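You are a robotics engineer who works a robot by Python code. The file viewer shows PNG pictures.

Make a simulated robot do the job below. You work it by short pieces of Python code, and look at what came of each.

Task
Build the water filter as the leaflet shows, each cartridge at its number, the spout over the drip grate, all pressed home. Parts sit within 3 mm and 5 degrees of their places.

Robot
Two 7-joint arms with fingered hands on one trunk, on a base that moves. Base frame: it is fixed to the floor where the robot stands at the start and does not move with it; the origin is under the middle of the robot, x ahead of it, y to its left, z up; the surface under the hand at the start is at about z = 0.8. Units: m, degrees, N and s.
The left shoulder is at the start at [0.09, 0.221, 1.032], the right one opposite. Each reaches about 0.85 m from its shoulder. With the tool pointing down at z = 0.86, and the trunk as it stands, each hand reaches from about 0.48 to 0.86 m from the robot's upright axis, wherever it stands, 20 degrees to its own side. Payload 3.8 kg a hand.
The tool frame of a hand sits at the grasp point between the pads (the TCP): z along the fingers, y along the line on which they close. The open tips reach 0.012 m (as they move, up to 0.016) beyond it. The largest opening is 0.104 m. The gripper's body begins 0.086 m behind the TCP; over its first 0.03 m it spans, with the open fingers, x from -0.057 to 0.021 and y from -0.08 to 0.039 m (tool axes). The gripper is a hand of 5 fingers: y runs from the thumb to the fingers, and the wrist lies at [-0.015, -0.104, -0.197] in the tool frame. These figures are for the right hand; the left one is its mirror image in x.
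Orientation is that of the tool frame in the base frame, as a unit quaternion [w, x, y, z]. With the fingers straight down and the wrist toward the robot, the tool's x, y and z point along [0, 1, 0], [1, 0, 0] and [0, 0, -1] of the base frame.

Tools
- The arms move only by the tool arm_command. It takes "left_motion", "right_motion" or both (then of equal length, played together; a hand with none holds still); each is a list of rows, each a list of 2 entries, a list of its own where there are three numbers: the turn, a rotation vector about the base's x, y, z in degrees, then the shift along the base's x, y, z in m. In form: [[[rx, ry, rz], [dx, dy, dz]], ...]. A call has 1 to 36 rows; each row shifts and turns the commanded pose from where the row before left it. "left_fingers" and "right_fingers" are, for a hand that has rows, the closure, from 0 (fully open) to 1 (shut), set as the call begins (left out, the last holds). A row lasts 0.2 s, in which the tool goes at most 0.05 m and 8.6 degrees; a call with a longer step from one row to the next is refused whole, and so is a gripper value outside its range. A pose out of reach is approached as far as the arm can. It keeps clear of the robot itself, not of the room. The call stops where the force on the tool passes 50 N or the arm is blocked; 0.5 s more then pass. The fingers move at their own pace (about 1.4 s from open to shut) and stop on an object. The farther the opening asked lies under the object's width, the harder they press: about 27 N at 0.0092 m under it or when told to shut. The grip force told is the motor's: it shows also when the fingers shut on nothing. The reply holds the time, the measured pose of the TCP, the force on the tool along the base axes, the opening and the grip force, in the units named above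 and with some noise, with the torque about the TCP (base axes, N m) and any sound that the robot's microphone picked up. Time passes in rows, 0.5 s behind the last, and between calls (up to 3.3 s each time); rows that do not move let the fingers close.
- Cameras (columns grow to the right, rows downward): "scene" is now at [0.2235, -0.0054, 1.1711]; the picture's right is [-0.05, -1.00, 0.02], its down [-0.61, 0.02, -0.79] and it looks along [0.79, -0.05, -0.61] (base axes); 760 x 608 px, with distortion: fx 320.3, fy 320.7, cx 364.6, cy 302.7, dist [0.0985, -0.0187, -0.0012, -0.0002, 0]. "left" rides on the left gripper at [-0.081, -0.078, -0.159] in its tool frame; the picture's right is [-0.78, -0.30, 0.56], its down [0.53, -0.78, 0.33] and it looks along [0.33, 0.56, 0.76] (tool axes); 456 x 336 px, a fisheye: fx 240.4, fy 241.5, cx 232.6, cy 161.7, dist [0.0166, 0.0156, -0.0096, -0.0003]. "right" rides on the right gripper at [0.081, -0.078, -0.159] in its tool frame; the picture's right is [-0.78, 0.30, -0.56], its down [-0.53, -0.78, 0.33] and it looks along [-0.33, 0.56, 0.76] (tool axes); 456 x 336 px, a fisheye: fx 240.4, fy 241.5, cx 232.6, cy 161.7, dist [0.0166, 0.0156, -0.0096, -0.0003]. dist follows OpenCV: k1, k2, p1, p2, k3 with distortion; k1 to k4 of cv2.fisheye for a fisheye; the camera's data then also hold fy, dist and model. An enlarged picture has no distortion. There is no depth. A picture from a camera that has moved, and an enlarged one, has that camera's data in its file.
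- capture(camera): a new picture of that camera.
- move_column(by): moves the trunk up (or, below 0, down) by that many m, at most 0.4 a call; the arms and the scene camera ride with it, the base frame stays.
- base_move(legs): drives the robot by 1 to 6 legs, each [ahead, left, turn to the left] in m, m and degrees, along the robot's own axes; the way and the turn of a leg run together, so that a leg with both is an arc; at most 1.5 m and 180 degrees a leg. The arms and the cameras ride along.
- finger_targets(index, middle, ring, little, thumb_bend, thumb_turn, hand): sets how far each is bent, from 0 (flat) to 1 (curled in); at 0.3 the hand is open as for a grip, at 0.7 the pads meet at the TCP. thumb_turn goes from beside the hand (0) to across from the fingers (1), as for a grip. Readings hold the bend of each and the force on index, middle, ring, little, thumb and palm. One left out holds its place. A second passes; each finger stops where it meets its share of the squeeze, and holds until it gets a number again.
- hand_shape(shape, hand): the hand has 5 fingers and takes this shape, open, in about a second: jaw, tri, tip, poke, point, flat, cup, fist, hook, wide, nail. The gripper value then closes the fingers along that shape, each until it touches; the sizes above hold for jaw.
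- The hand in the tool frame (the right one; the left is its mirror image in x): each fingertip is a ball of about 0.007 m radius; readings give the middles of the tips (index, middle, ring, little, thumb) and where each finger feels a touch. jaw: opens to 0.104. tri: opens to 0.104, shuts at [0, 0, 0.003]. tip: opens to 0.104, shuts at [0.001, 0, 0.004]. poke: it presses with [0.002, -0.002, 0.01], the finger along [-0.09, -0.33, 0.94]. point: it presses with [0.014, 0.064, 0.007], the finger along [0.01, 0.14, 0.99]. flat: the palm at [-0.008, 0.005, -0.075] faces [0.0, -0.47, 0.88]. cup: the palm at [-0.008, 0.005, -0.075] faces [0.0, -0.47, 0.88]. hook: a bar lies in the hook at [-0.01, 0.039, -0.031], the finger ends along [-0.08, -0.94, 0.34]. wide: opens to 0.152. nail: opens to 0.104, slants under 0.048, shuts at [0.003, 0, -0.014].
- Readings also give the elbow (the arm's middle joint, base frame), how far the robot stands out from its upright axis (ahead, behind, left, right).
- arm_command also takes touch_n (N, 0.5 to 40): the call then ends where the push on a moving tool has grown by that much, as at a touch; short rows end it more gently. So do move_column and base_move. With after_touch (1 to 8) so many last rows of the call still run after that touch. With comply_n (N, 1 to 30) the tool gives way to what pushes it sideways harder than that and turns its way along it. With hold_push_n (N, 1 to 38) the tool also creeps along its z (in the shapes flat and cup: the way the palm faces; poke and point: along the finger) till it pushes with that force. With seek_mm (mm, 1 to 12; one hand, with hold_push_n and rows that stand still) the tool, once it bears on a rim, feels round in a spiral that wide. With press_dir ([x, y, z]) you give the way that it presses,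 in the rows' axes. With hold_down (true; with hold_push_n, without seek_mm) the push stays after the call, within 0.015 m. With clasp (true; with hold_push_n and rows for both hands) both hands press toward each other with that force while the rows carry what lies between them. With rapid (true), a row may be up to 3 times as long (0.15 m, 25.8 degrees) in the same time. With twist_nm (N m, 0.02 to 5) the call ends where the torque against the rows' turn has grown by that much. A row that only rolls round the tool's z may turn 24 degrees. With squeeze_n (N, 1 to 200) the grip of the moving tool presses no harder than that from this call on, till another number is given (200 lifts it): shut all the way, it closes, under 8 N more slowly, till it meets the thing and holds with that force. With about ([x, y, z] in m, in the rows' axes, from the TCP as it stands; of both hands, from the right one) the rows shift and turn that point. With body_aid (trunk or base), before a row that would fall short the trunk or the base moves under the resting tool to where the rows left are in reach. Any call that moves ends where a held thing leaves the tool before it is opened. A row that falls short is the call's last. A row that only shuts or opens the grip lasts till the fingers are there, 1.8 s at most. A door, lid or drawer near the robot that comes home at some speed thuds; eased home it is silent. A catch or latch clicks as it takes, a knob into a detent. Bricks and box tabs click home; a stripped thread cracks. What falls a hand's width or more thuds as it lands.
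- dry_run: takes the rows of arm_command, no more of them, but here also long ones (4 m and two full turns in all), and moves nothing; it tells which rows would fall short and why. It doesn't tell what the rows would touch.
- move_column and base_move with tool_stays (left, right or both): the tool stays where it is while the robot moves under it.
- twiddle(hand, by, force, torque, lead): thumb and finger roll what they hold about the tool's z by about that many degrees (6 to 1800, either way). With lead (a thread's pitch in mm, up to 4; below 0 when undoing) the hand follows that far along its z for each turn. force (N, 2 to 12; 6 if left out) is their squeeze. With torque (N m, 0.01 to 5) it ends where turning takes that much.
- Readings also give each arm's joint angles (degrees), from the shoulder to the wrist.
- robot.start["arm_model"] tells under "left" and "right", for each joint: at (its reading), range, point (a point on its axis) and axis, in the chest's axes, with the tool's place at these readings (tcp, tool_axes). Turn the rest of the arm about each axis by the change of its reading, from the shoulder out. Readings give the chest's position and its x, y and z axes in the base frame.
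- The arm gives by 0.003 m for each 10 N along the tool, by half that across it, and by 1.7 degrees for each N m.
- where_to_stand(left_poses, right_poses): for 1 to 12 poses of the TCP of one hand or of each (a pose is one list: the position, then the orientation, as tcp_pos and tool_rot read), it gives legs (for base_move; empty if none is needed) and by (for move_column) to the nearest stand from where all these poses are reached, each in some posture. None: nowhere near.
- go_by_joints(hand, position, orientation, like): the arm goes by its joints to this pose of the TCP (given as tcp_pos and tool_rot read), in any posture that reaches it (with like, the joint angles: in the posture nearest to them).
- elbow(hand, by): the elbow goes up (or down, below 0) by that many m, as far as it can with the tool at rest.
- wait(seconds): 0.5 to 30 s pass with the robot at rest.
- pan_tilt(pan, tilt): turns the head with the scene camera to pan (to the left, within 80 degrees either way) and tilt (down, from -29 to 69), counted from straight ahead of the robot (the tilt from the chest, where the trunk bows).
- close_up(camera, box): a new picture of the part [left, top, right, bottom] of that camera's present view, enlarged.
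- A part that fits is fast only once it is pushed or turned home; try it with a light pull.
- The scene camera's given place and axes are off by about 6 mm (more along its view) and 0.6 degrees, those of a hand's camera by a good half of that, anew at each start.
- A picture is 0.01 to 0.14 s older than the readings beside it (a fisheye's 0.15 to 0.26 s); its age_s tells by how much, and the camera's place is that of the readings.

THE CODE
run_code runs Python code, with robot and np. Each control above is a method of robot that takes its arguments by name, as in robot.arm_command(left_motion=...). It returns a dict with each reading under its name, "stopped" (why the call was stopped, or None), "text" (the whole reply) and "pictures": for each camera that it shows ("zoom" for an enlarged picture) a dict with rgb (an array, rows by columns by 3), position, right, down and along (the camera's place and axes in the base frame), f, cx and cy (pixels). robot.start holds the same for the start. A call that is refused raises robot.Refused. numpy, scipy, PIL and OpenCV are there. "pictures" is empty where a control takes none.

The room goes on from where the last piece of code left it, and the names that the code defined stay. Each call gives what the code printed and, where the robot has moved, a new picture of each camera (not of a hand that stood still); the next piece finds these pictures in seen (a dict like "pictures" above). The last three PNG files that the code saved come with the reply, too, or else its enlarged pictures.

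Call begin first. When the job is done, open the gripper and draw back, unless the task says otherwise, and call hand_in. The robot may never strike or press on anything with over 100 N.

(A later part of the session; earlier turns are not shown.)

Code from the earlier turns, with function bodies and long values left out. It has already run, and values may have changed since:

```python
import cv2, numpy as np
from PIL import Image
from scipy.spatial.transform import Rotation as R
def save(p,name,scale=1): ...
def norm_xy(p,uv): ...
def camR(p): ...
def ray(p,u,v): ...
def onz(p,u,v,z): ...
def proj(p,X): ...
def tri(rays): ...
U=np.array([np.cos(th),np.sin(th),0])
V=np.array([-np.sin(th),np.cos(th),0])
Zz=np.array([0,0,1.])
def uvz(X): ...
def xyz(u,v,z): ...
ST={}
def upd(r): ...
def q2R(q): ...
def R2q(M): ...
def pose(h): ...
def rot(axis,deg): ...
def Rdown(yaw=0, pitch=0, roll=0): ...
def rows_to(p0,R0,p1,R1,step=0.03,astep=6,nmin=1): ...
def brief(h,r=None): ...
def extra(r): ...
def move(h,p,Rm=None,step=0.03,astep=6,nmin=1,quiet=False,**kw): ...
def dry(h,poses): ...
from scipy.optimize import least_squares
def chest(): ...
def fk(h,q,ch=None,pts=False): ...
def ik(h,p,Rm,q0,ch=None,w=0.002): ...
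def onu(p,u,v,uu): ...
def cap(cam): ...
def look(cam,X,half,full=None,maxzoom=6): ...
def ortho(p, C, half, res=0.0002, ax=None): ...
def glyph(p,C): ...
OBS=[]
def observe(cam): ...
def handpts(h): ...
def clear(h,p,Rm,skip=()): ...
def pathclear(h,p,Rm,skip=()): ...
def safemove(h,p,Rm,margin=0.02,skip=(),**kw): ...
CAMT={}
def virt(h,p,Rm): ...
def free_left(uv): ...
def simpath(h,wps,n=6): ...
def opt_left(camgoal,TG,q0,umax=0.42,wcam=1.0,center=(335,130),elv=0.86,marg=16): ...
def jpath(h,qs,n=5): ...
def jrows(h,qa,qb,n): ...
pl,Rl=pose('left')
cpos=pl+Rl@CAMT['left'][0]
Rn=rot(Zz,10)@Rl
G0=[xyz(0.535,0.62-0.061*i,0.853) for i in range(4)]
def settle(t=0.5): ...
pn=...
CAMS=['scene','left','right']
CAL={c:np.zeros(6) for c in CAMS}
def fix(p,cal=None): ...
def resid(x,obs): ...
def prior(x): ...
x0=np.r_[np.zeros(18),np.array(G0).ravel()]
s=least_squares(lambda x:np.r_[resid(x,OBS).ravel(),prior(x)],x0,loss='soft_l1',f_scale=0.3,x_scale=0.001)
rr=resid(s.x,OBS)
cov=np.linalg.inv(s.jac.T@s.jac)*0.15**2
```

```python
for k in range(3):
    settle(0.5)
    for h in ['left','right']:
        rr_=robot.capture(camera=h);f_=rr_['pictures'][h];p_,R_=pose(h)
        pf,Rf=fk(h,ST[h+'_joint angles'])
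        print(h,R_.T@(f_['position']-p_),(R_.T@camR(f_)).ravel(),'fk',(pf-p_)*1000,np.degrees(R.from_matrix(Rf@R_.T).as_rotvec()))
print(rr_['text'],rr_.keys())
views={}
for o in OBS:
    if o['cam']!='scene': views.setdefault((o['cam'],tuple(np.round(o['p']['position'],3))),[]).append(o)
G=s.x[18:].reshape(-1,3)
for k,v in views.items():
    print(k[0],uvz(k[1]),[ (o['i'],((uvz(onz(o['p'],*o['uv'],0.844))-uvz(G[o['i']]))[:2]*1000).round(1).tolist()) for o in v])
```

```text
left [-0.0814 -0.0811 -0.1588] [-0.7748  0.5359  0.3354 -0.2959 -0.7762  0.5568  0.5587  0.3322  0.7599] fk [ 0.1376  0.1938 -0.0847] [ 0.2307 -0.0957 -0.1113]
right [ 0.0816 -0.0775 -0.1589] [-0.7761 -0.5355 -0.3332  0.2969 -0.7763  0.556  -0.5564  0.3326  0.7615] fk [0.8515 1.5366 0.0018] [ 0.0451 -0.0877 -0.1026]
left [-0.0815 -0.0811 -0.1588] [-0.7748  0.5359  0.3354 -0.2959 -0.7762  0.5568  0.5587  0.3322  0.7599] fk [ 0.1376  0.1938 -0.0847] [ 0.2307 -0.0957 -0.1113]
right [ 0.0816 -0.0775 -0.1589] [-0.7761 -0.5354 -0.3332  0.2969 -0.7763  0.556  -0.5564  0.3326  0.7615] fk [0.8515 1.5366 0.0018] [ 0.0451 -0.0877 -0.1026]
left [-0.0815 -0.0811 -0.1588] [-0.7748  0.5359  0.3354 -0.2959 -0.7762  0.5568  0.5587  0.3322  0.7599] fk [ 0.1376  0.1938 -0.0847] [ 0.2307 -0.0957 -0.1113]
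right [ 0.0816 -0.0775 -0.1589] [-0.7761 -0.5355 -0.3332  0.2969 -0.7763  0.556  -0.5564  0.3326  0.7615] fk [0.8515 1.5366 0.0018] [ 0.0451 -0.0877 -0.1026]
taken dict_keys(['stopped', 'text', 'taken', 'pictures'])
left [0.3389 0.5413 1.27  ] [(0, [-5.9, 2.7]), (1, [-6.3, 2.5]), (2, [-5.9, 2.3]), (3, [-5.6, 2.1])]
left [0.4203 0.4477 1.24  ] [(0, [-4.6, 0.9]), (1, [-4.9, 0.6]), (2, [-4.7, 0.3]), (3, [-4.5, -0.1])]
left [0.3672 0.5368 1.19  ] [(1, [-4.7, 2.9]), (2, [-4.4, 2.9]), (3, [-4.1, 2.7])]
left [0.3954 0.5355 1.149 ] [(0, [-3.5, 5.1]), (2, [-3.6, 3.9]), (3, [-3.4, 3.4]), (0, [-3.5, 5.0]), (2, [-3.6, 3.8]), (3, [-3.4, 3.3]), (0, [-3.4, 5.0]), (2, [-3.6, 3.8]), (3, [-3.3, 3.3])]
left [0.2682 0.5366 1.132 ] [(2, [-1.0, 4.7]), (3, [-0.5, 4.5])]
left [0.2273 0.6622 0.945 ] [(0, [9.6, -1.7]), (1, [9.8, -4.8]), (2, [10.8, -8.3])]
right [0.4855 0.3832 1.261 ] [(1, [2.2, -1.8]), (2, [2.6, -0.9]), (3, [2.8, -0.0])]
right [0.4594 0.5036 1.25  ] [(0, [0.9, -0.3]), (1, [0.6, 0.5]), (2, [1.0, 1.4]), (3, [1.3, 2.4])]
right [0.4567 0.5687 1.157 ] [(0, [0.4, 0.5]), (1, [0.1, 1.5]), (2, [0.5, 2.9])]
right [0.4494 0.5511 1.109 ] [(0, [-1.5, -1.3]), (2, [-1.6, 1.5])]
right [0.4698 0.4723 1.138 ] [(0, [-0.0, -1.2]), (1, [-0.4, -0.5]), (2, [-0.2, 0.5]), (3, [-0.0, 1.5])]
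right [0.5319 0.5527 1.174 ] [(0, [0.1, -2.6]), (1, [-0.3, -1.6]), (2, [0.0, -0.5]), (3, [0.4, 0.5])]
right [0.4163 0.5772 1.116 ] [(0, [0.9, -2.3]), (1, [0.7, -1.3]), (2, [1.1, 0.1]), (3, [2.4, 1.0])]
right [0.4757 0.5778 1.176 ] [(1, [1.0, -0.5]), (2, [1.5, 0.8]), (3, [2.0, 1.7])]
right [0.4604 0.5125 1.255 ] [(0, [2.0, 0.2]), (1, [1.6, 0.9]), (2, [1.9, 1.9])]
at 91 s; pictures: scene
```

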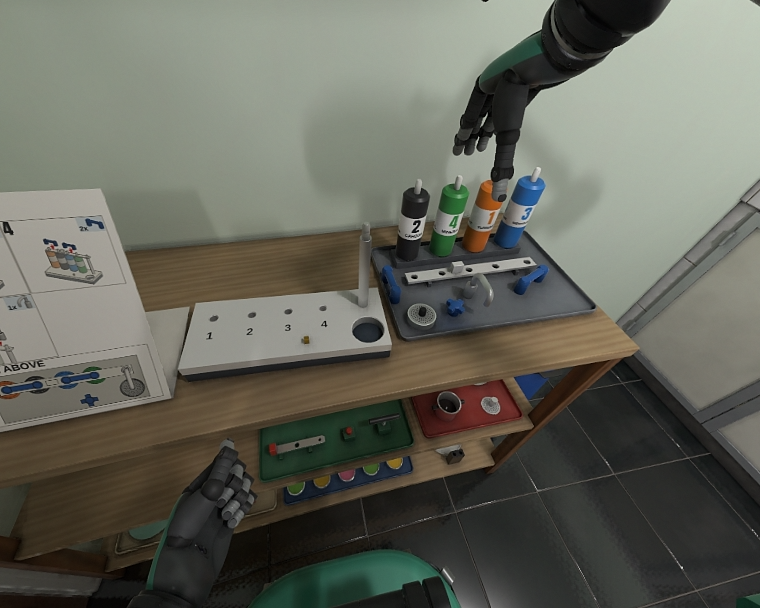

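```python
for c in CAMS:
    ob=[o for o in OBS if o['cam']==c];i=CAMS.index(c)
    s2=least_squares(lambda x:np.r_[resid(x,ob).ravel(),prior(x)*0.5],s.x,loss='soft_l1',f_scale=0.5,x_scale=0.001)
    rr=resid(s2.x,ob);print(c,s2.x[6*i:6*i+3]*1000,np.degrees(s2.x[6*i+3:6*i+6]),'med',np.median(np.linalg.norm(rr,axis=1)),'max',np.abs(rr).max())
    print(np.array([uvz(g) for g in s2.x[18:].reshape(-1,3)]))
    if c=='right': print(rr.round(2).tolist())
```

```text
scene [-2.2181  4.5193  6.3112] [ 0.7304  0.599  -0.3699] med 0.04403060671657667 max 0.1131819779328094
[[0.5402 0.613  0.8521]
 [0.5397 0.5517 0.8521]
 [0.5393 0.49   0.8519]
 [0.5384 0.4287 0.8519]]
left [-5.5768  1.2685  3.4371] [ 0.6182  0.3438 -0.3489] med 0.3596746049454817 max 0.7905033907396277
[[0.5483 0.6161 0.8412]
 [0.548  0.5529 0.8418]
 [0.5469 0.4896 0.8426]
 [0.5455 0.4269 0.844 ]]
right [ 2.8596 -3.9745 -6.7032] [-0.3517  0.1483 -0.4615] med 0.6464220118381139 max 1.3290734213838407
[[0.5469 0.6142 0.8456]
 [0.5471 0.5518 0.8452]
 [0.5465 0.4892 0.8456]
 [0.5457 0.4269 0.8476]]
[[-0.11, 0.0], [-0.04, 0.2], [-0.09, -0.08], [0.6, -0.06], [1.14, -0.08], [0.83, -0.03], [1.15, -0.12], [1.18, 1.33], [1.25, 1.07], [1.06, 1.12], [0.77, -0.21], [0.71, -0.47], [-0.59, 0.66], [-0.21, 0.79], [-0.21, 0.45], [0.23, 0.07], [-1.15, -0.85], [-0.59, -0.78], [-0.89, -0.77], [-0.99, -0.38], [-0.14, -0.33], [-0.07, -0.41], [-0.11, -0.4], [-0.16, 0.09], [-0.11, 0.16], [-0.12, 0.37], [0.3, 0.4], [-0.68, 0.1], [-0.27, -0.2], [-0.38, -0.11]]
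at 91 s; pictures: none, as the robot has not moved
```

```python
vkeys=list(views.keys())
for k,v in views.items():
    for o in v:o['view']=vkeys.index(k)
nv=len(vkeys)
def resid2(x):
    cal={c:x[6*i:6*i+6] for i,c in enumerate(CAMS)};G=x[18:30].reshape(-1,3);E=x[30:30+6*nv].reshape(-1,6);so=x[-3:];out=[]
    for o in OBS:
        if o['cam']=='scene':
            p=fix(o['p'],cal);X=G[o['i']]-so
        else:
            p=fix(o['p'],{o['cam']:cal[o['cam']]+E[o['view']]});X=G[o['i']]
        d=np.linalg.norm(X-p['position'])
        out.append((proj(p,X)[0]-o['uv'])/p['f']*d*1000/0.08)
    pr=np.r_[[4,4,7],[10]*3,[2.5,2.5,4],[6]*3,[2.5,2.5,4],[6]*3]/1000
    return np.r_[np.ravel(out),x[:18]/pr,(E/np.r_[[0.8e-3]*3,[2e-3]*3]).ravel(),so/1.5e-3,(G[:,2]-G[:,2].mean())/1e-4]
x0=np.r_[s.x,np.zeros(6*nv+3)]
s3=least_squares(resid2,x0,loss='soft_l1',f_scale=2,x_scale=0.001,max_nfev=15)
for i,c in enumerate(CAMS):print(c,s3.x[6*i:6*i+3]*1000,np.degrees(s3.x[6*i+3:6*i+6]))
G=s3.x[18:30].reshape(-1,3);print(np.array([uvz(g) for g in G]),s3.x[-3:]*1000)
print(np.sqrt(np.diag(np.linalg.inv(s3.jac.T@s3.jac)))[:30]*1000)
print((s3.x[30:-3].reshape(-1,6)*1000).round(1));print(np.abs(s3.fun[:2*len(OBS)]).round(1).max(),s3.cost)
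```

```text
scene [-2.2763  4.2091  7.8303] [ 0.7292  0.6036 -0.3701]
left [-0.7731 -2.3655  5.4691] [ 0.0421 -0.0897  0.0774]
right [ 3.0443 -1.663  -4.8735] [-0.2614 -0.1184 -0.0277]
[[0.5467 0.6148 0.8443]
 [0.5462 0.5525 0.8443]
 [0.5456 0.49   0.8443]
 [0.5447 0.4278 0.8443]] [-0.2959 -0.666  -0.2291]
[0.0994 0.1211 0.2437 0.2017 0.2015 0.0731 0.8324 0.8615 0.9019 1.9737 1.9848 1.1061 0.8924 0.8955 0.8771 2.1026 2.3271 1.122  0.7394 0.5604 0.8643
 0.702  0.5598 0.8621 0.6713 0.591  0.8631 0.6449 0.6501 0.8655]
[[ 0.4 -0.6  0.4  1.2  0.2 -0.4]
 [ 0.1 -0.2 -0.4 -0.9  0.1 -1. ]
 [ 0.  -0.2 -0.6  0.   0.4 -0.3]
 [-0.6  0.7  0.7 -0.1 -1.7 -0.2]
 [-0.   0.2 -0.4 -1.2  1.3  1.8]
 [ 0.1 -0.1  0.6  0.9 -0.4  0.3]
 [-0.   0.6 -0.1 -0.9 -0.4 -1.7]
 [ 0.5  0.2 -0.1 -0.3  0.8 -0.6]
 [ 0.5  0.4 -0.2 -1.1  1.2 -0.7]
 [ 0.4 -0.8  0.   1.4  0.5  0.1]
 [-0.6 -0.1  1.2  1.3 -0.8 -0.5]
 [-0.4 -0.5  0.2  2.7 -1.5  1. ]
 [-0.4 -0.5 -0.5 -1.6 -0.4  3.6]
 [ 0.2  0.3 -0.4 -1.2 -0.3  0.6]
 [ 0.3  0.3 -0.  -0.5  0.5 -1.1]]
6.1 63.92904833505765
at 91 s; pictures: none, as the robot has not moved
```

```python
CAL={c:s3.x[6*i:6*i+6].copy() for i,c in enumerate(CAMS)};GL=G.copy()-s3.x[-3:];G0=list(GL);ZP=GL[:,2].mean()
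def L(cam,X,half,full=None):
    p=look(cam,X,half,full); return fix(p) if p else None
def grid(im,C,half,res,step=0.01):
    if np.isscalar(half): half=(half,half)
    im=np.ascontiguousarray(im);c=uvz(C)
    for v in np.arange(np.ceil((c[1]-half[0])/step)*step,c[1]+half[0],step):
        x=int(round((c[1]-v+half[0])/res));cv2.line(im,(x,0),(x,8),(255,0,0),1);cv2.putText(im,'%d'%round(v*1000),(x-12,20),0,0.38,(255,255,0),1)
    for u in np.arange(np.ceil((c[0]-half[1])/step)*step,c[0]+half[1],step):
        y=int(round((c[0]-u+half[1])/res));cv2.line(im,(0,y),(8,y),(255,0,0),1);cv2.putText(im,'%d'%round(u*1000),(10,y+4),0,0.38,(255,255,0),1)
    return im
def circ_fit(p,C,r0,sign,search=0.0015,ang=(0,360),iters=3,fixr=False,ch=None):
    # circle in a level plane; sign>0: brighter outside
    C=np.array(C,float);g=cv2.GaussianBlur((p['rgb'].astype(np.float32).mean(2) if ch is None else p['rgb'].astype(np.float32)@np.float32(ch)),(0,0),0.8)
    for it in range(iters):
        A=np.radians(np.linspace(*ang,72,endpoint=False));ts=np.linspace(-search,search,61)
        D=np.cos(A)[:,None]*U+np.sin(A)[:,None]*V
        X=C+D[:,None,:]*(r0+ts)[None,:,None]
        uv=proj(p,X.reshape(-1,3)).reshape(len(A),-1,2).astype(np.float32)
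        I=cv2.remap(g,uv[...,0],uv[...,1],cv2.INTER_CUBIC);dI=np.gradient(cv2.GaussianBlur(I,(5,1),1.2),axis=1)
        dI=dI*sign if sign else np.abs(dI)
        k=dI.argmax(1);P=X[np.arange(len(A)),k]
        f=lambda x:np.r_[(np.linalg.norm(P[:,:2]-x[:2],axis=1)-x[2])*1000,(x[2]-r0)*(1e5 if fixr else 0)]
        so=least_squares(f,[C[0],C[1],r0],loss='cauchy',f_scale=0.15,x_scale=0.001)
        C[:2]=so.x[:2];r0=so.x[2];search=max(search*0.6,0.0007)
    return C,r0,np.median(np.abs(so.fun))
def drawc(im,p,C,r,col=(255,0,0),sc=1):
    A=np.linspace(0,2*np.pi,40,endpoint=False);uv=proj(p,C+r*(np.cos(A)[:,None]*U+np.sin(A)[:,None]*V))
    for x,y in uv:cv2.circle(im,(int(round((x+.5)*sc-.5)),int(round((y+.5)*sc-.5))),0,col,1)
fs=cap('scene');tiles=[];HOLE=[]
for i in range(4):
    C=GL[i]+0.035*U;p=L('scene',C,0.03,fs)
    im,X,ok=ortho(p,C-[0,0,0.001],0.014,0.0001);g=im.mean(2);w=g<np.median(g)*0.8;C=X[w].mean(0)
    C,r_,e=circ_fit(p,C,0.0058,1);HOLE.append(C);print(uvz(C),r_,e)
    tiles.append(grid(ortho(p,C,0.0125,0.0001)[0],C,0.0125,0.0001,0.005))
Image.fromarray(np.hstack(tiles)).save('a.png')
C=xyz(0.55,0.41,ZP);p=L('scene',C,0.075,fs);Image.fromarray(grid(ortho(p,C,(0.09,0.075),0.0002)[0],C,(0.09,0.075),0.0002)).save('b.png')
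```

```text
[0.5847 0.6145 0.8435] 0.006457499715907755 0.07394855830085596
[0.5837 0.5524 0.8435] 0.006462244224716446 0.06334698718457513
[0.5829 0.4904 0.8436] 0.006466834657315267 0.06957547344187046
[0.5821 0.4284 0.8436] 0.006471185192664326 0.06920727235902417
at 91 s; pictures: a.png, b.png
```

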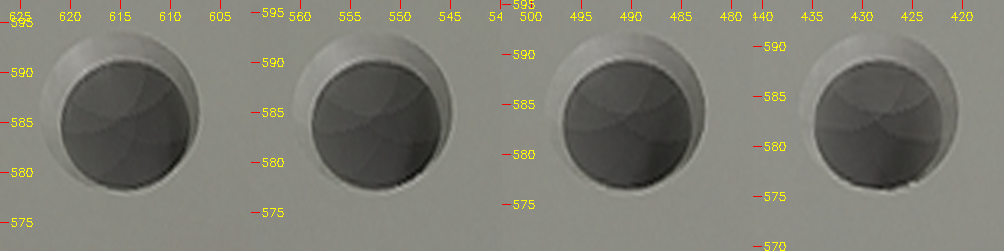

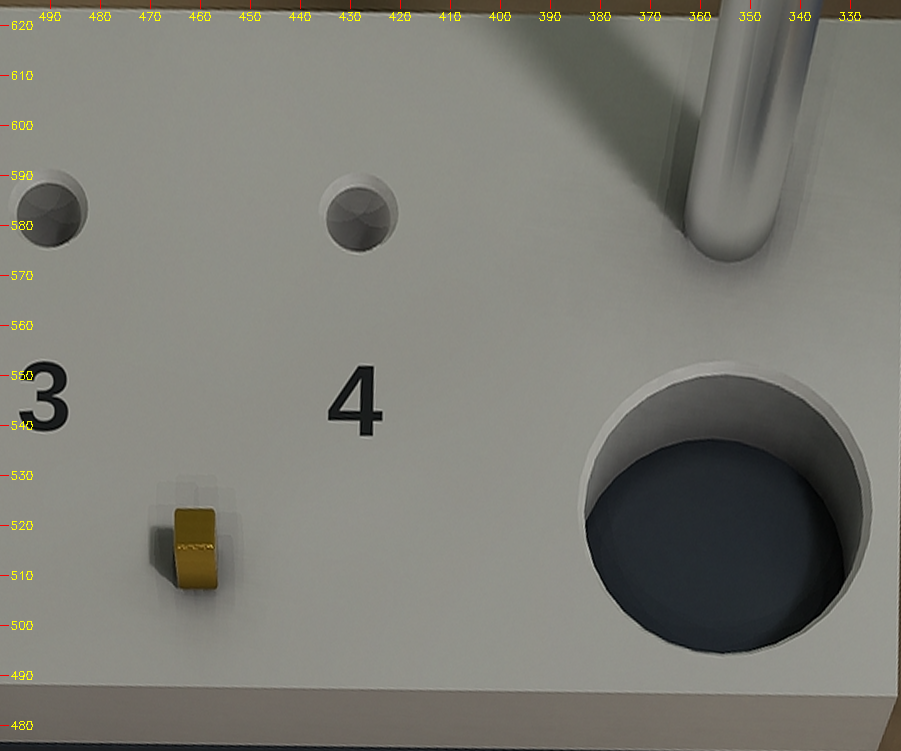

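```python
def measure_holes(idx=range(4)):
    fs=cap('scene');out=[]
    for i in idx:
        p=L('scene',HOLE[i],0.03,fs);C,r_,e=circ_fit(p,np.r_[HOLE[i][:2],ZP-0.0017],0.0064,1);out.append(np.r_[C[:2],ZP]);print(i,uvz(C),round(r_,5),round(e,2))
    return out
HOLE=measure_holes()
p=L('scene',xyz(0.5235,0.355,ZP),0.04);WELL,r_,e=circ_fit(p,xyz(0.5235,0.355,ZP),0.0294,0,search=0.0008);print('well',uvz(WELL),r_,e)
r=safemove('right',xyz(0.58,-0.02,1.06),Rdown(-10));settle()
fs=cap('scene');fr=cap('right')
A1=L('scene',xyz(0.73,0.18,0.91),0.085,fs);A2=L('scene',xyz(0.73,0.03,0.91),0.085,fs);B1=L('right',xyz(0.73,0.15,0.92),0.12,fr)
save(A1,'a.png');save(A2,'b.png');save(B1,'c.png',2)
```

```text
0 [0.5853 0.6147 0.8428] 0.00648 0.07
1 [0.5844 0.5526 0.8428] 0.00649 0.07
2 [0.5836 0.4905 0.8428] 0.00649 0.09
3 [0.5827 0.4284 0.8428] 0.00648 0.07
well [0.5237 0.355  0.8445] 0.029260582787858487 0.13395926725117205
right uvz [ 0.5796 -0.0181  1.0599] F [-0.4, -0.1, 0.2] M [-0.01, 0.02, -0.02] w 0.1038 gf 0.0 ff [0.0, 0.0, 0.1, 0.0, 0.0, 0.0] stop: None
  > right joints allow a turn about the tool's z of: [140.0, -100.0]
   err [ 0.28    1.9428 -0.1   ] [-0.0571  0.0993  0.2015] J [81.5, 83.4, -59.4, 97.5, 75.4, -71.8, 24.3]
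at 94 s; pictures: scene, right, a.png, b.png, c.png
```

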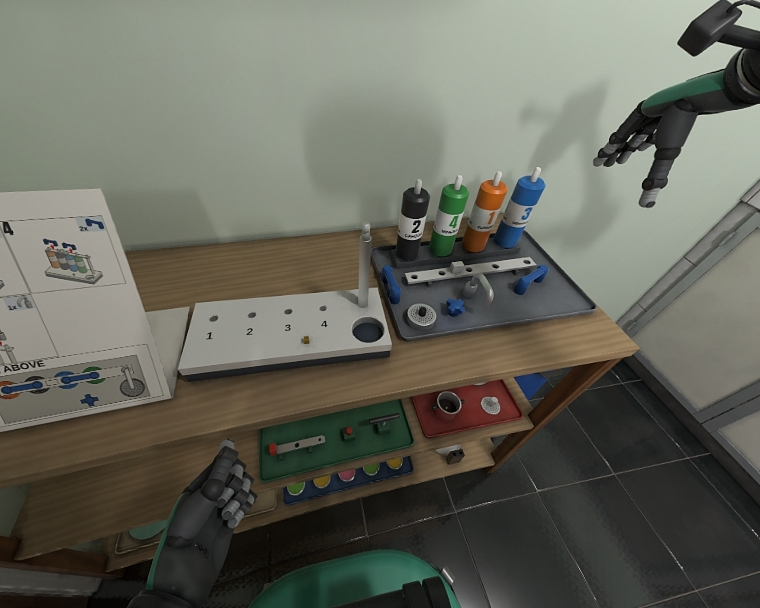

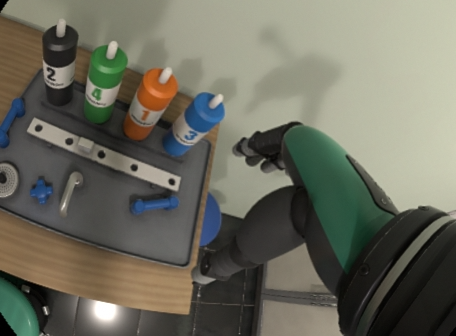

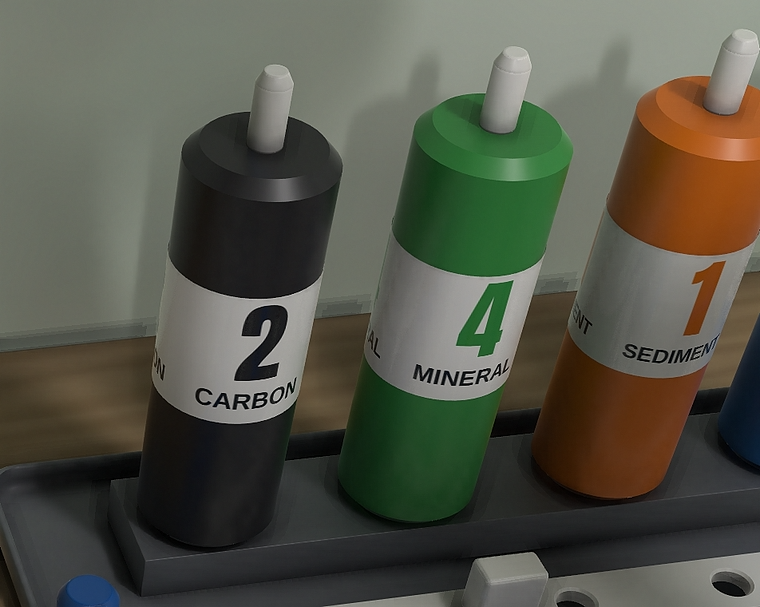

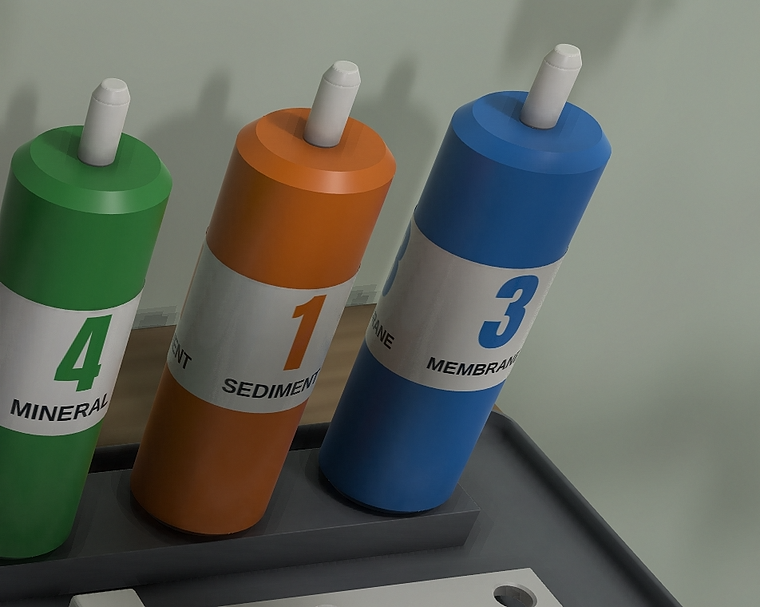

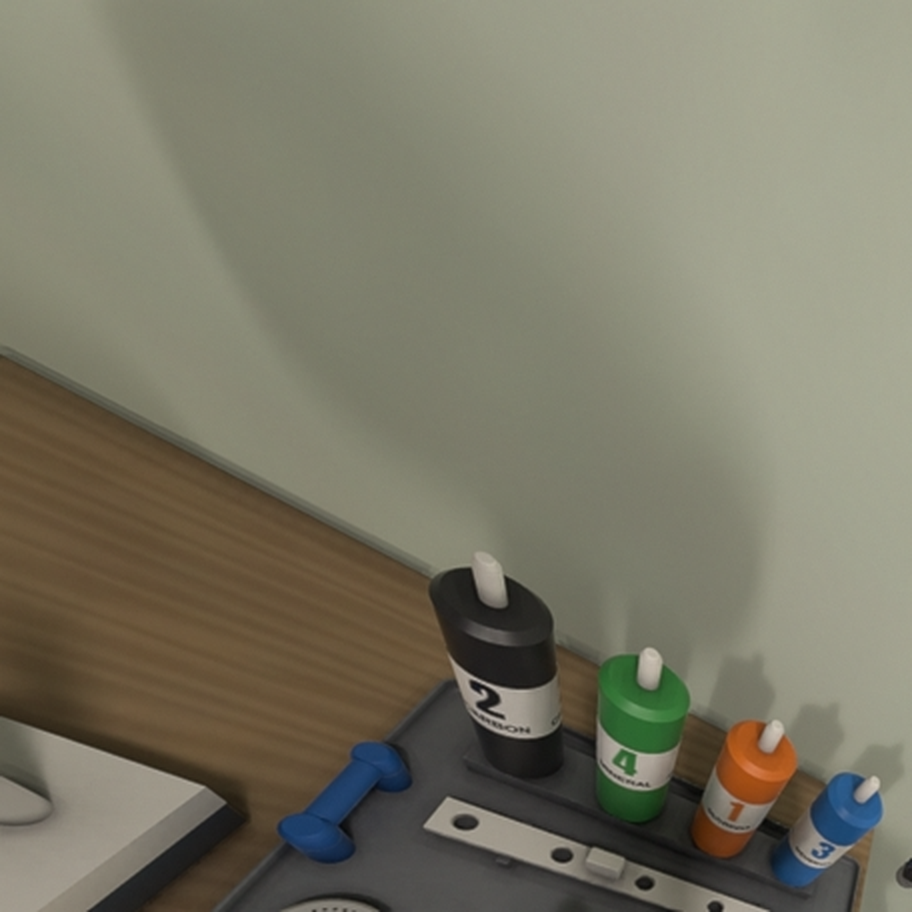

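```python
def view(p,X,half,size=500,up=None):
    X=np.asarray(X,float)
    a_=X-p['position'];d=np.linalg.norm(a_);a_/=d
    up=Zz if up is None else up
    rt=np.cross(a_,up);rt/=np.linalg.norm(rt);dn=np.cross(a_,rt)
    if np.isscalar(half):half=(half,half)
    W=size;H=int(size*half[1]/half[0])
    q=dict(position=p['position'],right=rt,down=dn,along=a_,f=W/2*d/half[0],cx=(W-1)/2,cy=(H-1)/2,cam=p['cam'],fixed=True)
    gx,gy=np.meshgrid(np.arange(W),np.arange(H))
    P=p['position']+a_+((gx-q['cx'])/q['f'])[...,None]*rt+((gy-q['cy'])/q['f'])[...,None]*dn
    uv=proj(p,P.reshape(-1,3)).reshape(H,W,2).astype(np.float32)
    q['rgb']=cv2.remap(p['rgb'],uv[...,0],uv[...,1],cv2.INTER_CUBIC);return q
def LV(cam,X,half,size=500,full=None,k=1.1):
    p=L(cam,X,(np.max(half))*k,full)
    return view(p,X,half,size) if p else None
def mont(ps,name,cols=4):
    ims=[p['rgb'] if isinstance(p,dict) else p for p in ps if p is not None]
    H=max(i.shape[0] for i in ims);W=max(i.shape[1] for i in ims);cols=min(cols,len(ims));rows=-(-len(ims)//cols)
    M=np.zeros((rows*H,cols*W,3),np.uint8)
    for k,i in enumerate(ims):M[k//cols*H:k//cols*H+i.shape[0],k%cols*W:k%cols*W+i.shape[1]]=i
    Image.fromarray(M).save(name)
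TIP={}
for n,pa,ua,ub in [(2,A1,(276,70),(484,557)),(4,A1,(514,52),(651,654)),(1,A2,(344,66),(775,726)),(3,A2,(566,49),(873,782))]:
    X,e=tri([ray(pa,*ua),ray(B1,ub[0]/2-.25,ub[1]/2-.25)]);TIP[n]=X;print(n,uvz(X),e)
fs=cap('scene');fr=cap('right');fl=cap('left')
VS={n:LV('scene',TIP[n]-[0,0,0.02],0.035,300,fs) for n in TIP};VR={n:LV('right',TIP[n]-[0,0,0.02],0.035,300,fr) for n in TIP};VL={n:LV('left',TIP[n]-[0,0,0.02],0.035,300,fl) for n in TIP}
mont(list(VS.values())+list(VR.values())+list(VL.values()),'a.png')
```

```text
2 [0.7377 0.227  0.997 ] [np.float64(0.000123795991896577), np.float64(0.00012379599189665726)]
4 [0.7409 0.1472 0.9965] [np.float64(0.00037293587912550234), np.float64(0.000372935879125314)]
1 [0.7425 0.0683 0.9974] [np.float64(0.0005792339174610112), np.float64(0.0005792339174610894)]
3 [ 0.7449 -0.0106  0.998 ] [np.float64(0.0006148503445213413), np.float64(0.0006148503445214135)]
at 94 s; pictures: a.png
```

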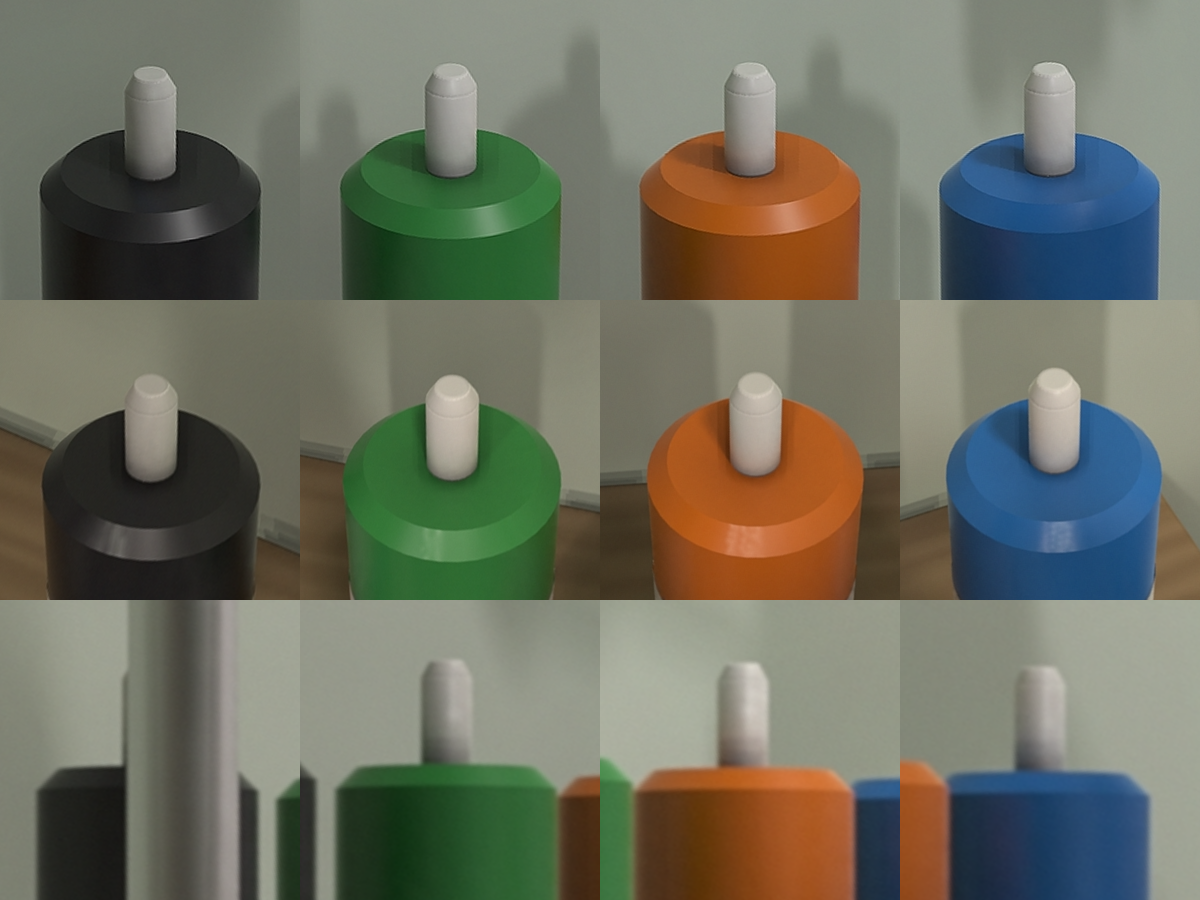

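```python
r=upd(robot.hand_shape(shape='tri',hand='right'));print(r['right_fingertips'],r['right_gripper_width'])
def grip(c,h='right',n=1,**kw):
    return upd(robot.arm_command(**{h+'_motion':[[[0,0,0],[0,0,0]]]*n,h+'_fingers':float(c)},**kw))
for c in [0.25,0.5,0.7,0.8,0.87]:
    r=grip(c);print(c,r['right_gripper_width'],r['right_fingertips'],r['right_bend'])
    if c in(0.5,0.8):
        p_,R_=pose('right');globals()['H%d'%(c*10)]=[LV('scene',p_+[0,0,0.04],0.09,400),LV('left',p_+[0,0,0.04],0.09,400),cap('right')]
r=grip(0.2)
mont(H5+H8,'a.png',3)
```

```text
[[0.0092, 0.0576, 0.0026], [-0.0088, 0.0586, 0.0033], [-0.0253, -0.0075, -0.0502], [-0.0368, -0.0091, -0.0566], [0.0005, -0.0596, 0.0027]] 0.1021
0.25 0.0801 [[0.0084, 0.0461, 0.0037], [-0.0092, 0.046, 0.0037], [-0.0249, -0.007, -0.0559], [-0.0361, -0.0069, -0.0627], [-0.0003, -0.0462, 0.0025]] [0.4, 0.4, 0.95, 0.96, 0.39, 0.99]
0.5 0.0495 [[0.0093, 0.033, 0.0035], [-0.0089, 0.0322, 0.0028], [-0.0253, -0.0073, -0.0554], [-0.0361, -0.0069, -0.0627], [0.0005, -0.0303, 0.0018]] [0.5, 0.51, 0.95, 0.97, 0.52, 1.0]
0.7 0.0324 [[0.0091, 0.022, 0.0039], [-0.0094, 0.0233, 0.0034], [-0.0247, -0.0076, -0.0554], [-0.0361, -0.0069, -0.0627], [-0.0001, -0.0242, 0.0033]] [0.58, 0.58, 0.95, 0.96, 0.58, 1.0]
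0.8 0.0202 [[0.0084, 0.0171, 0.0045], [-0.0088, 0.0182, 0.0045], [-0.0236, -0.0074, -0.0565], [-0.0361, -0.0069, -0.0627], [0.0007, -0.0173, 0.0026]] [0.62, 0.62, 0.95, 0.96, 0.62, 1.0]
0.87 0.0131 [[0.0093, 0.0118, 0.0044], [-0.0089, 0.0139, 0.0028], [-0.0249, -0.0065, -0.055], [-0.0374, -0.0083, -0.0623], [0.0004, -0.0131, 0.0025]] [0.66, 0.65, 0.95, 0.96, 0.65, 1.0]
at 102 s; pictures: scene, right, a.png
```

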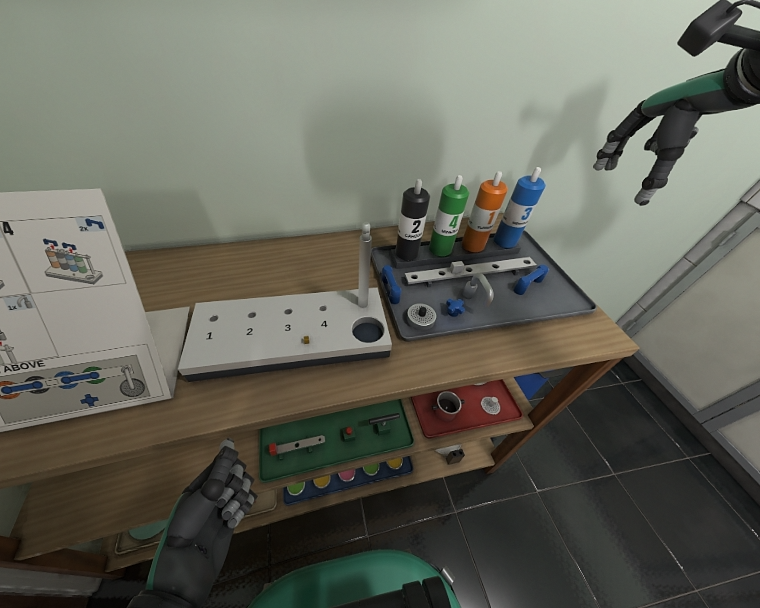

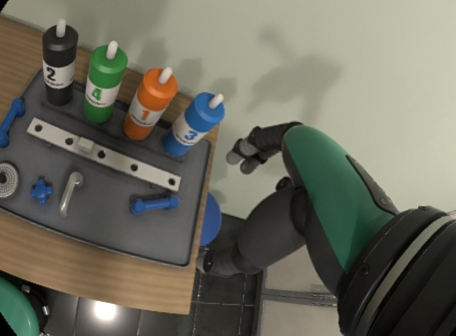

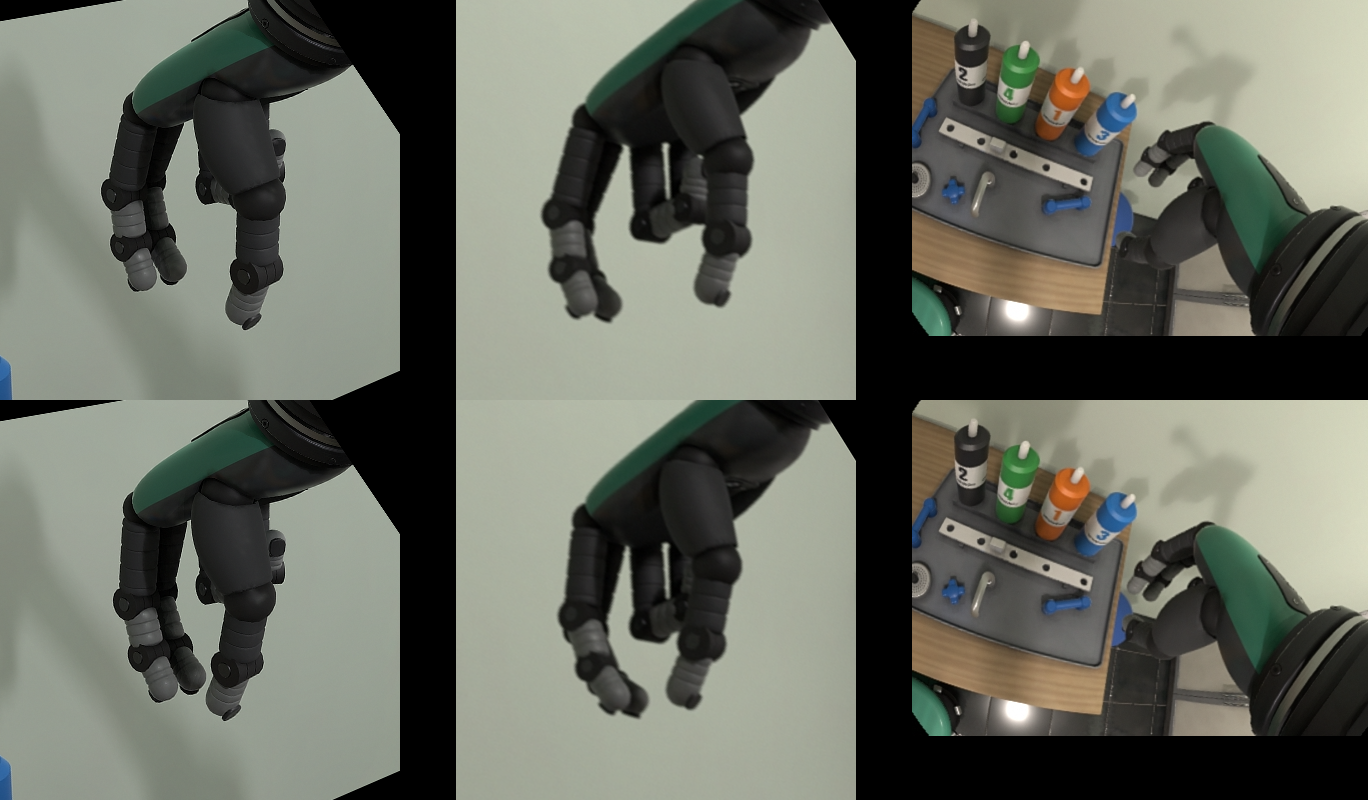

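```python
def goto(h,p,Rm=None,tol=0.0005,it=3,quiet=False,**kw):
    if Rm is None: Rm=pose(h)[1]
    r=move(h,p,Rm,quiet=True,**kw)
    kw.pop(h+'_fingers',None)
    for k in range(it):
        if r['stopped']: break
        p1,R1=pose(h);ea=np.degrees(np.linalg.norm(R.from_matrix(R1@Rm.T).as_rotvec()))
        if not quiet: print('   e',((p1-p)*1000).round(1),round(ea,2))
        if (np.linalg.norm(p1-p)<tol and ea<0.25) or np.linalg.norm(p1-p)>0.008: break
        r=move(h,p,Rm,quiet=True,**kw)
    p1,R1=pose(h)
    brief(h);extra(r);print('   err',((p1-p)*1000).round(1),np.degrees(R.from_matrix(R1@Rm.T).as_rotvec()).round(2),'J',ST[h+'_joint angles'])
    return r
def extra(r):
    known=set(robot.start.keys())
    for l in r['text'].split('\n'):
        if l.split(':')[0] not in known and 'joints allow' not in l: print('  >',l)
brief('right')
YC=-0.8
T=TIP[1].copy();T[2]=1.03
dry('right',[(T,Rdown(YC)),(T-[0,0,0.075],Rdown(YC))])
r=goto('right',T,Rdown(YC))
fs=cap('scene');fr=cap('right')
mont([LV('scene',TIP[1]+[0,0,0.01],0.07,450,fs),LV('right',TIP[1],0.06,450,fr),LV('left',TIP[1]+[0,0,0.01],0.07,450)],'a.png')
```

```text
right uvz [ 0.5797 -0.018   1.0595] F [-0.2, -0.1, 0.1] M [-0.03, 0.03, 0.0] w 0.0824 gf 0.1 ff [0.1, 0.0, 0.0, 0.0, 0.0, 0.1] stop: None
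every row is in reach
right fingertips at the last pose, as now bent (base frame): [[0.768, -0.201, 0.951], [0.762, -0.217, 0.951], [0.705, -0.213, 1.01], [0.7, -0.223, 1.017], [0.673, -0.175, 0.952]]
   e [-0.4 -0.9 -1.8] 0.19
   e [1.6 0.9 1.6] 0.32
   e [ 0.3  0.2 -0.5] 0.61
right uvz [0.7429 0.0683 1.0298] F [0.7, 0.1, -0.6] M [0.0, 0.02, 0.01] w 0.083 gf 0.1 ff [0.1, 0.0, 0.1, 0.0, 0.0, 0.0] stop: None
   err [ 0.4 -0.1 -0.2] [-0.28 -0.19 -0.19] J [91.1, 47.9, -67.4, 59.9, 69.8, -67.2, 11.7]
at 106 s; pictures: scene, right, a.png
```

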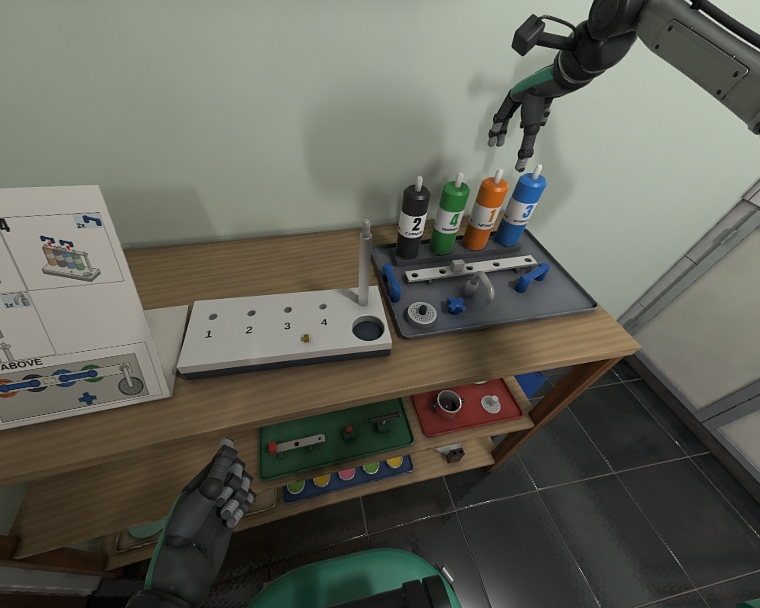

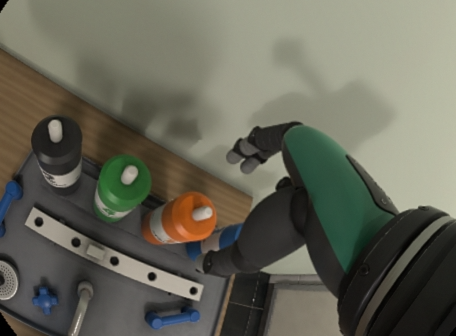

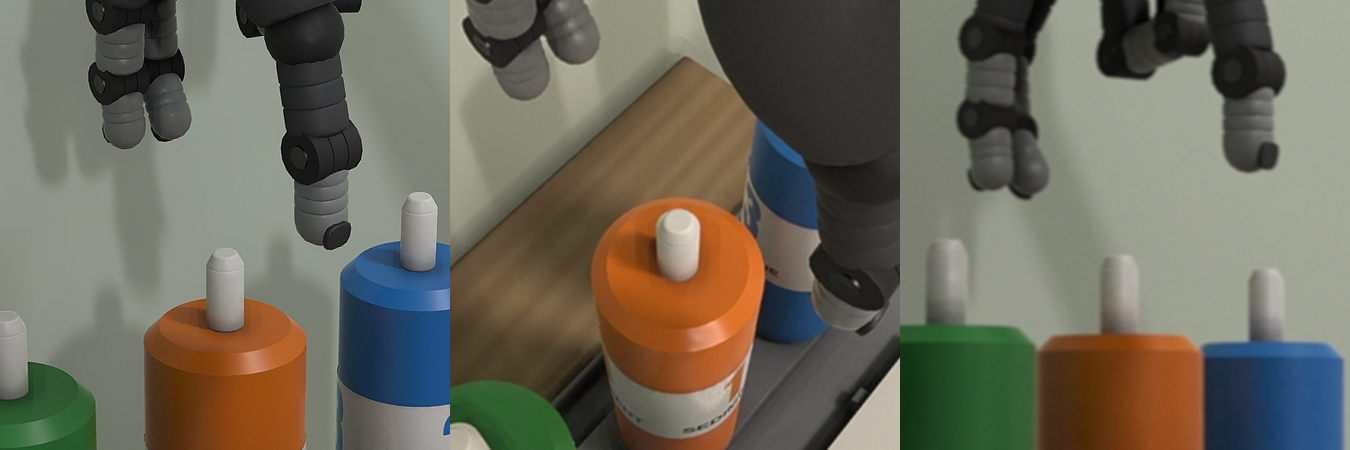

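```python
def step(h,d,rv=(0,0,0),n=1,**kw):
    d=np.asarray(d,float)/n;rv=np.asarray(rv,float)/n
    return upd(robot.arm_command(**{h+'_motion':[[list(map(float,rv)),list(map(float,d))]]*n},**kw))
def shift2(a,b):
    ga=cv2.cvtColor(a,cv2.COLOR_RGB2GRAY).astype(np.float32);gb=cv2.cvtColor(b,cv2.COLOR_RGB2GRAY).astype(np.float32)
    m=a.shape[0]//4;t=ga[m:-m,m:-m];c=cv2.matchTemplate(gb,t,cv2.TM_CCOEFF_NORMED);_,mx,_,(x,y)=cv2.minMaxLoc(c)
    return np.array([x-m,y-m],float),mx
ref=None
for d in [(0,0,0),(0,0,0),(0.002,0,0),(0.002,0,0),(-0.002,0,0),(-0.002,0,0),(0,0.002,0),(0,-0.002,0),(0,0,0.002),(0,0,-0.002)]:
    r=step('right',d);p_,R_=pose('right');fr=cap('right');fs=cap('scene')
    pc=fr['position']
    vr=LV('right',TIP[1],0.015,300,fr)
    thumb=T+Rdown(YC)@np.array([0,-0.047,0])
    vs=LV('scene',thumb,0.015,300,fs);vl=LV('left',thumb,0.015,300)
    if ref is None: ref=(p_,pc,vr,vs,vl)
    # thumb shift seen by scene and left cameras
    a_,_=shift2(ref[3]['rgb'],vs['rgb']);b_,_=shift2(ref[4]['rgb'],vl['rgb'])
    X,e=tri([ray(vs,149.5+a_[0],149.5+a_[1]),ray(vl,149.5+b_[0],149.5+b_[1])])
    print(np.array(d)*1000,'tcp',((p_-ref[0])*1000).round(1),'cam',((pc-ref[1])*1000).round(1),'seen',((X-thumb)*1000).round(1),'tipshift mm',shift2(ref[2]['rgb'],vr['rgb'])[0]*0.1)
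mont([vs,vl,vr],'a.png')
```

```text
[0 0 0] tcp [0. 0. 0.] cam [0. 0. 0.] seen [ 0. -0.  0.] tipshift mm [0. 0.]
[0 0 0] tcp [-0.1  0.   0. ] cam [-0.1  0.   0.1] seen [-0.1  0.3  0.2] tipshift mm [0.  0.2]
[2. 0. 0.] tcp [ 2.1  0.3 -1.1] cam [2.2 0.1 0.7] seen [1.  0.6 0.2] tipshift mm [-1.7 -0.3]
[2. 0. 0.] tcp [ 2.1 -0.2 -0.7] cam [ 3.7 -0.2  0.7] seen [1.4 1.2 0.5] tipshift mm [-1.9 -1.1]
[-2.  0.  0.] tcp [ 2.1 -0.7  0.4] cam [ 1.4 -1.3 -0.5] seen [1.5 0.4 0.5] tipshift mm [ 0.7 -0.9]
[-2.  0.  0.] tcp [-0.6  0.7 -0.4] cam [0.6 0.4 0.3] seen [-0.2  0.8 -0.1] tipshift mm [-0.5  1. ]
[0. 2. 0.] tcp [-0.5  0.4  0.1] cam [-0.4  1.7 -0.5] seen [-1.2  2.1  0.3] tipshift mm [-0.6  0.3]
[ 0. -2.  0.] tcp [-0.5 -0.6  0. ] cam [ 1.  -1.1  0.8] seen [-0.4  0.1  0.4] tipshift mm [-1.2 -1.4]
[0. 0. 2.] tcp [-2.2 -2.4  0.7] cam [-1.2 -2.4  2. ] seen [-0.7 -1.4  1.6] tipshift mm [ 1.2 -2. ]
[ 0.  0. -2.] tcp [-0.2 -0.4  0.1] cam [ 1.1 -0.2 -0.3] seen [-1.7  2.4  1.8] tipshift mm [-1.8  0.7]
at 111 s; pictures: scene, a.png
```

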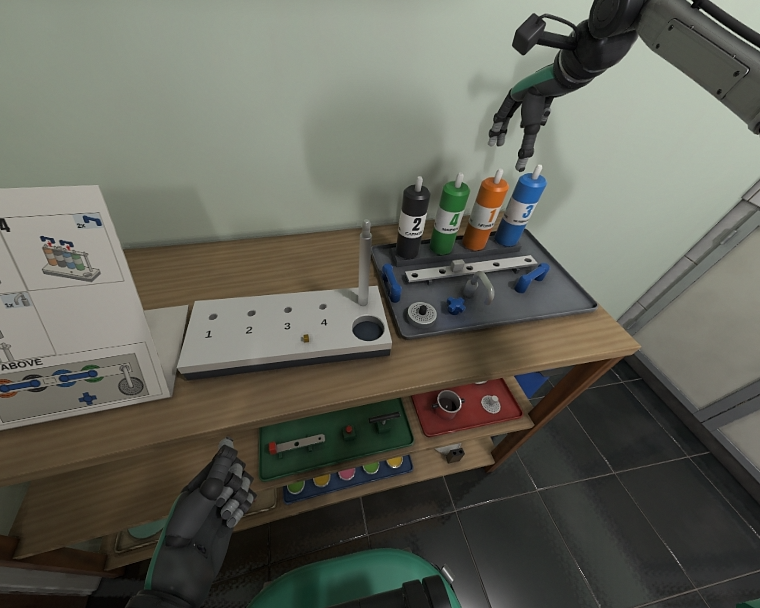

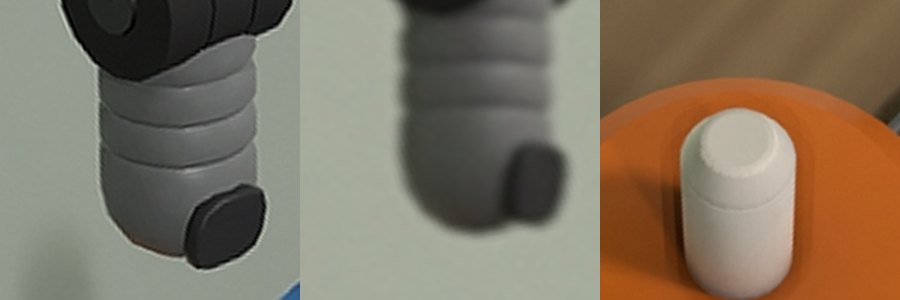

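```python
r=step('right',(0,0,-0.04),n=3);brief('right')
r=step('right',(0,0,-0.033),n=7,touch_n=4);brief('right');extra(r)
def trio(X,half=0.06,name='a.png',size=450):
    global V3
    V3=[LV('scene',X,half,size),LV('left',X,half,size),LV('right',X,half,size)];mont(V3,name);return V3
trio(TIP[1]-[0,0,0.03]);
```

```text
right uvz [0.742  0.0683 0.9911] F [-0.2, 1.3, 0.6] M [0.0, -0.02, 0.02] w 0.083 gf 0.1 ff [0.0, 0.0, 0.0, 0.1, 0.0, 0.0] stop: None
right uvz [0.7417 0.0668 0.9578] F [0.1, -0.1, -0.2] M [0.03, 0.03, -0.03] w 0.083 gf 0.1 ff [0.0, 0.1, 0.1, 0.0, 0.1, 0.0] stop: None
at 114 s; pictures: scene, right, a.png
```

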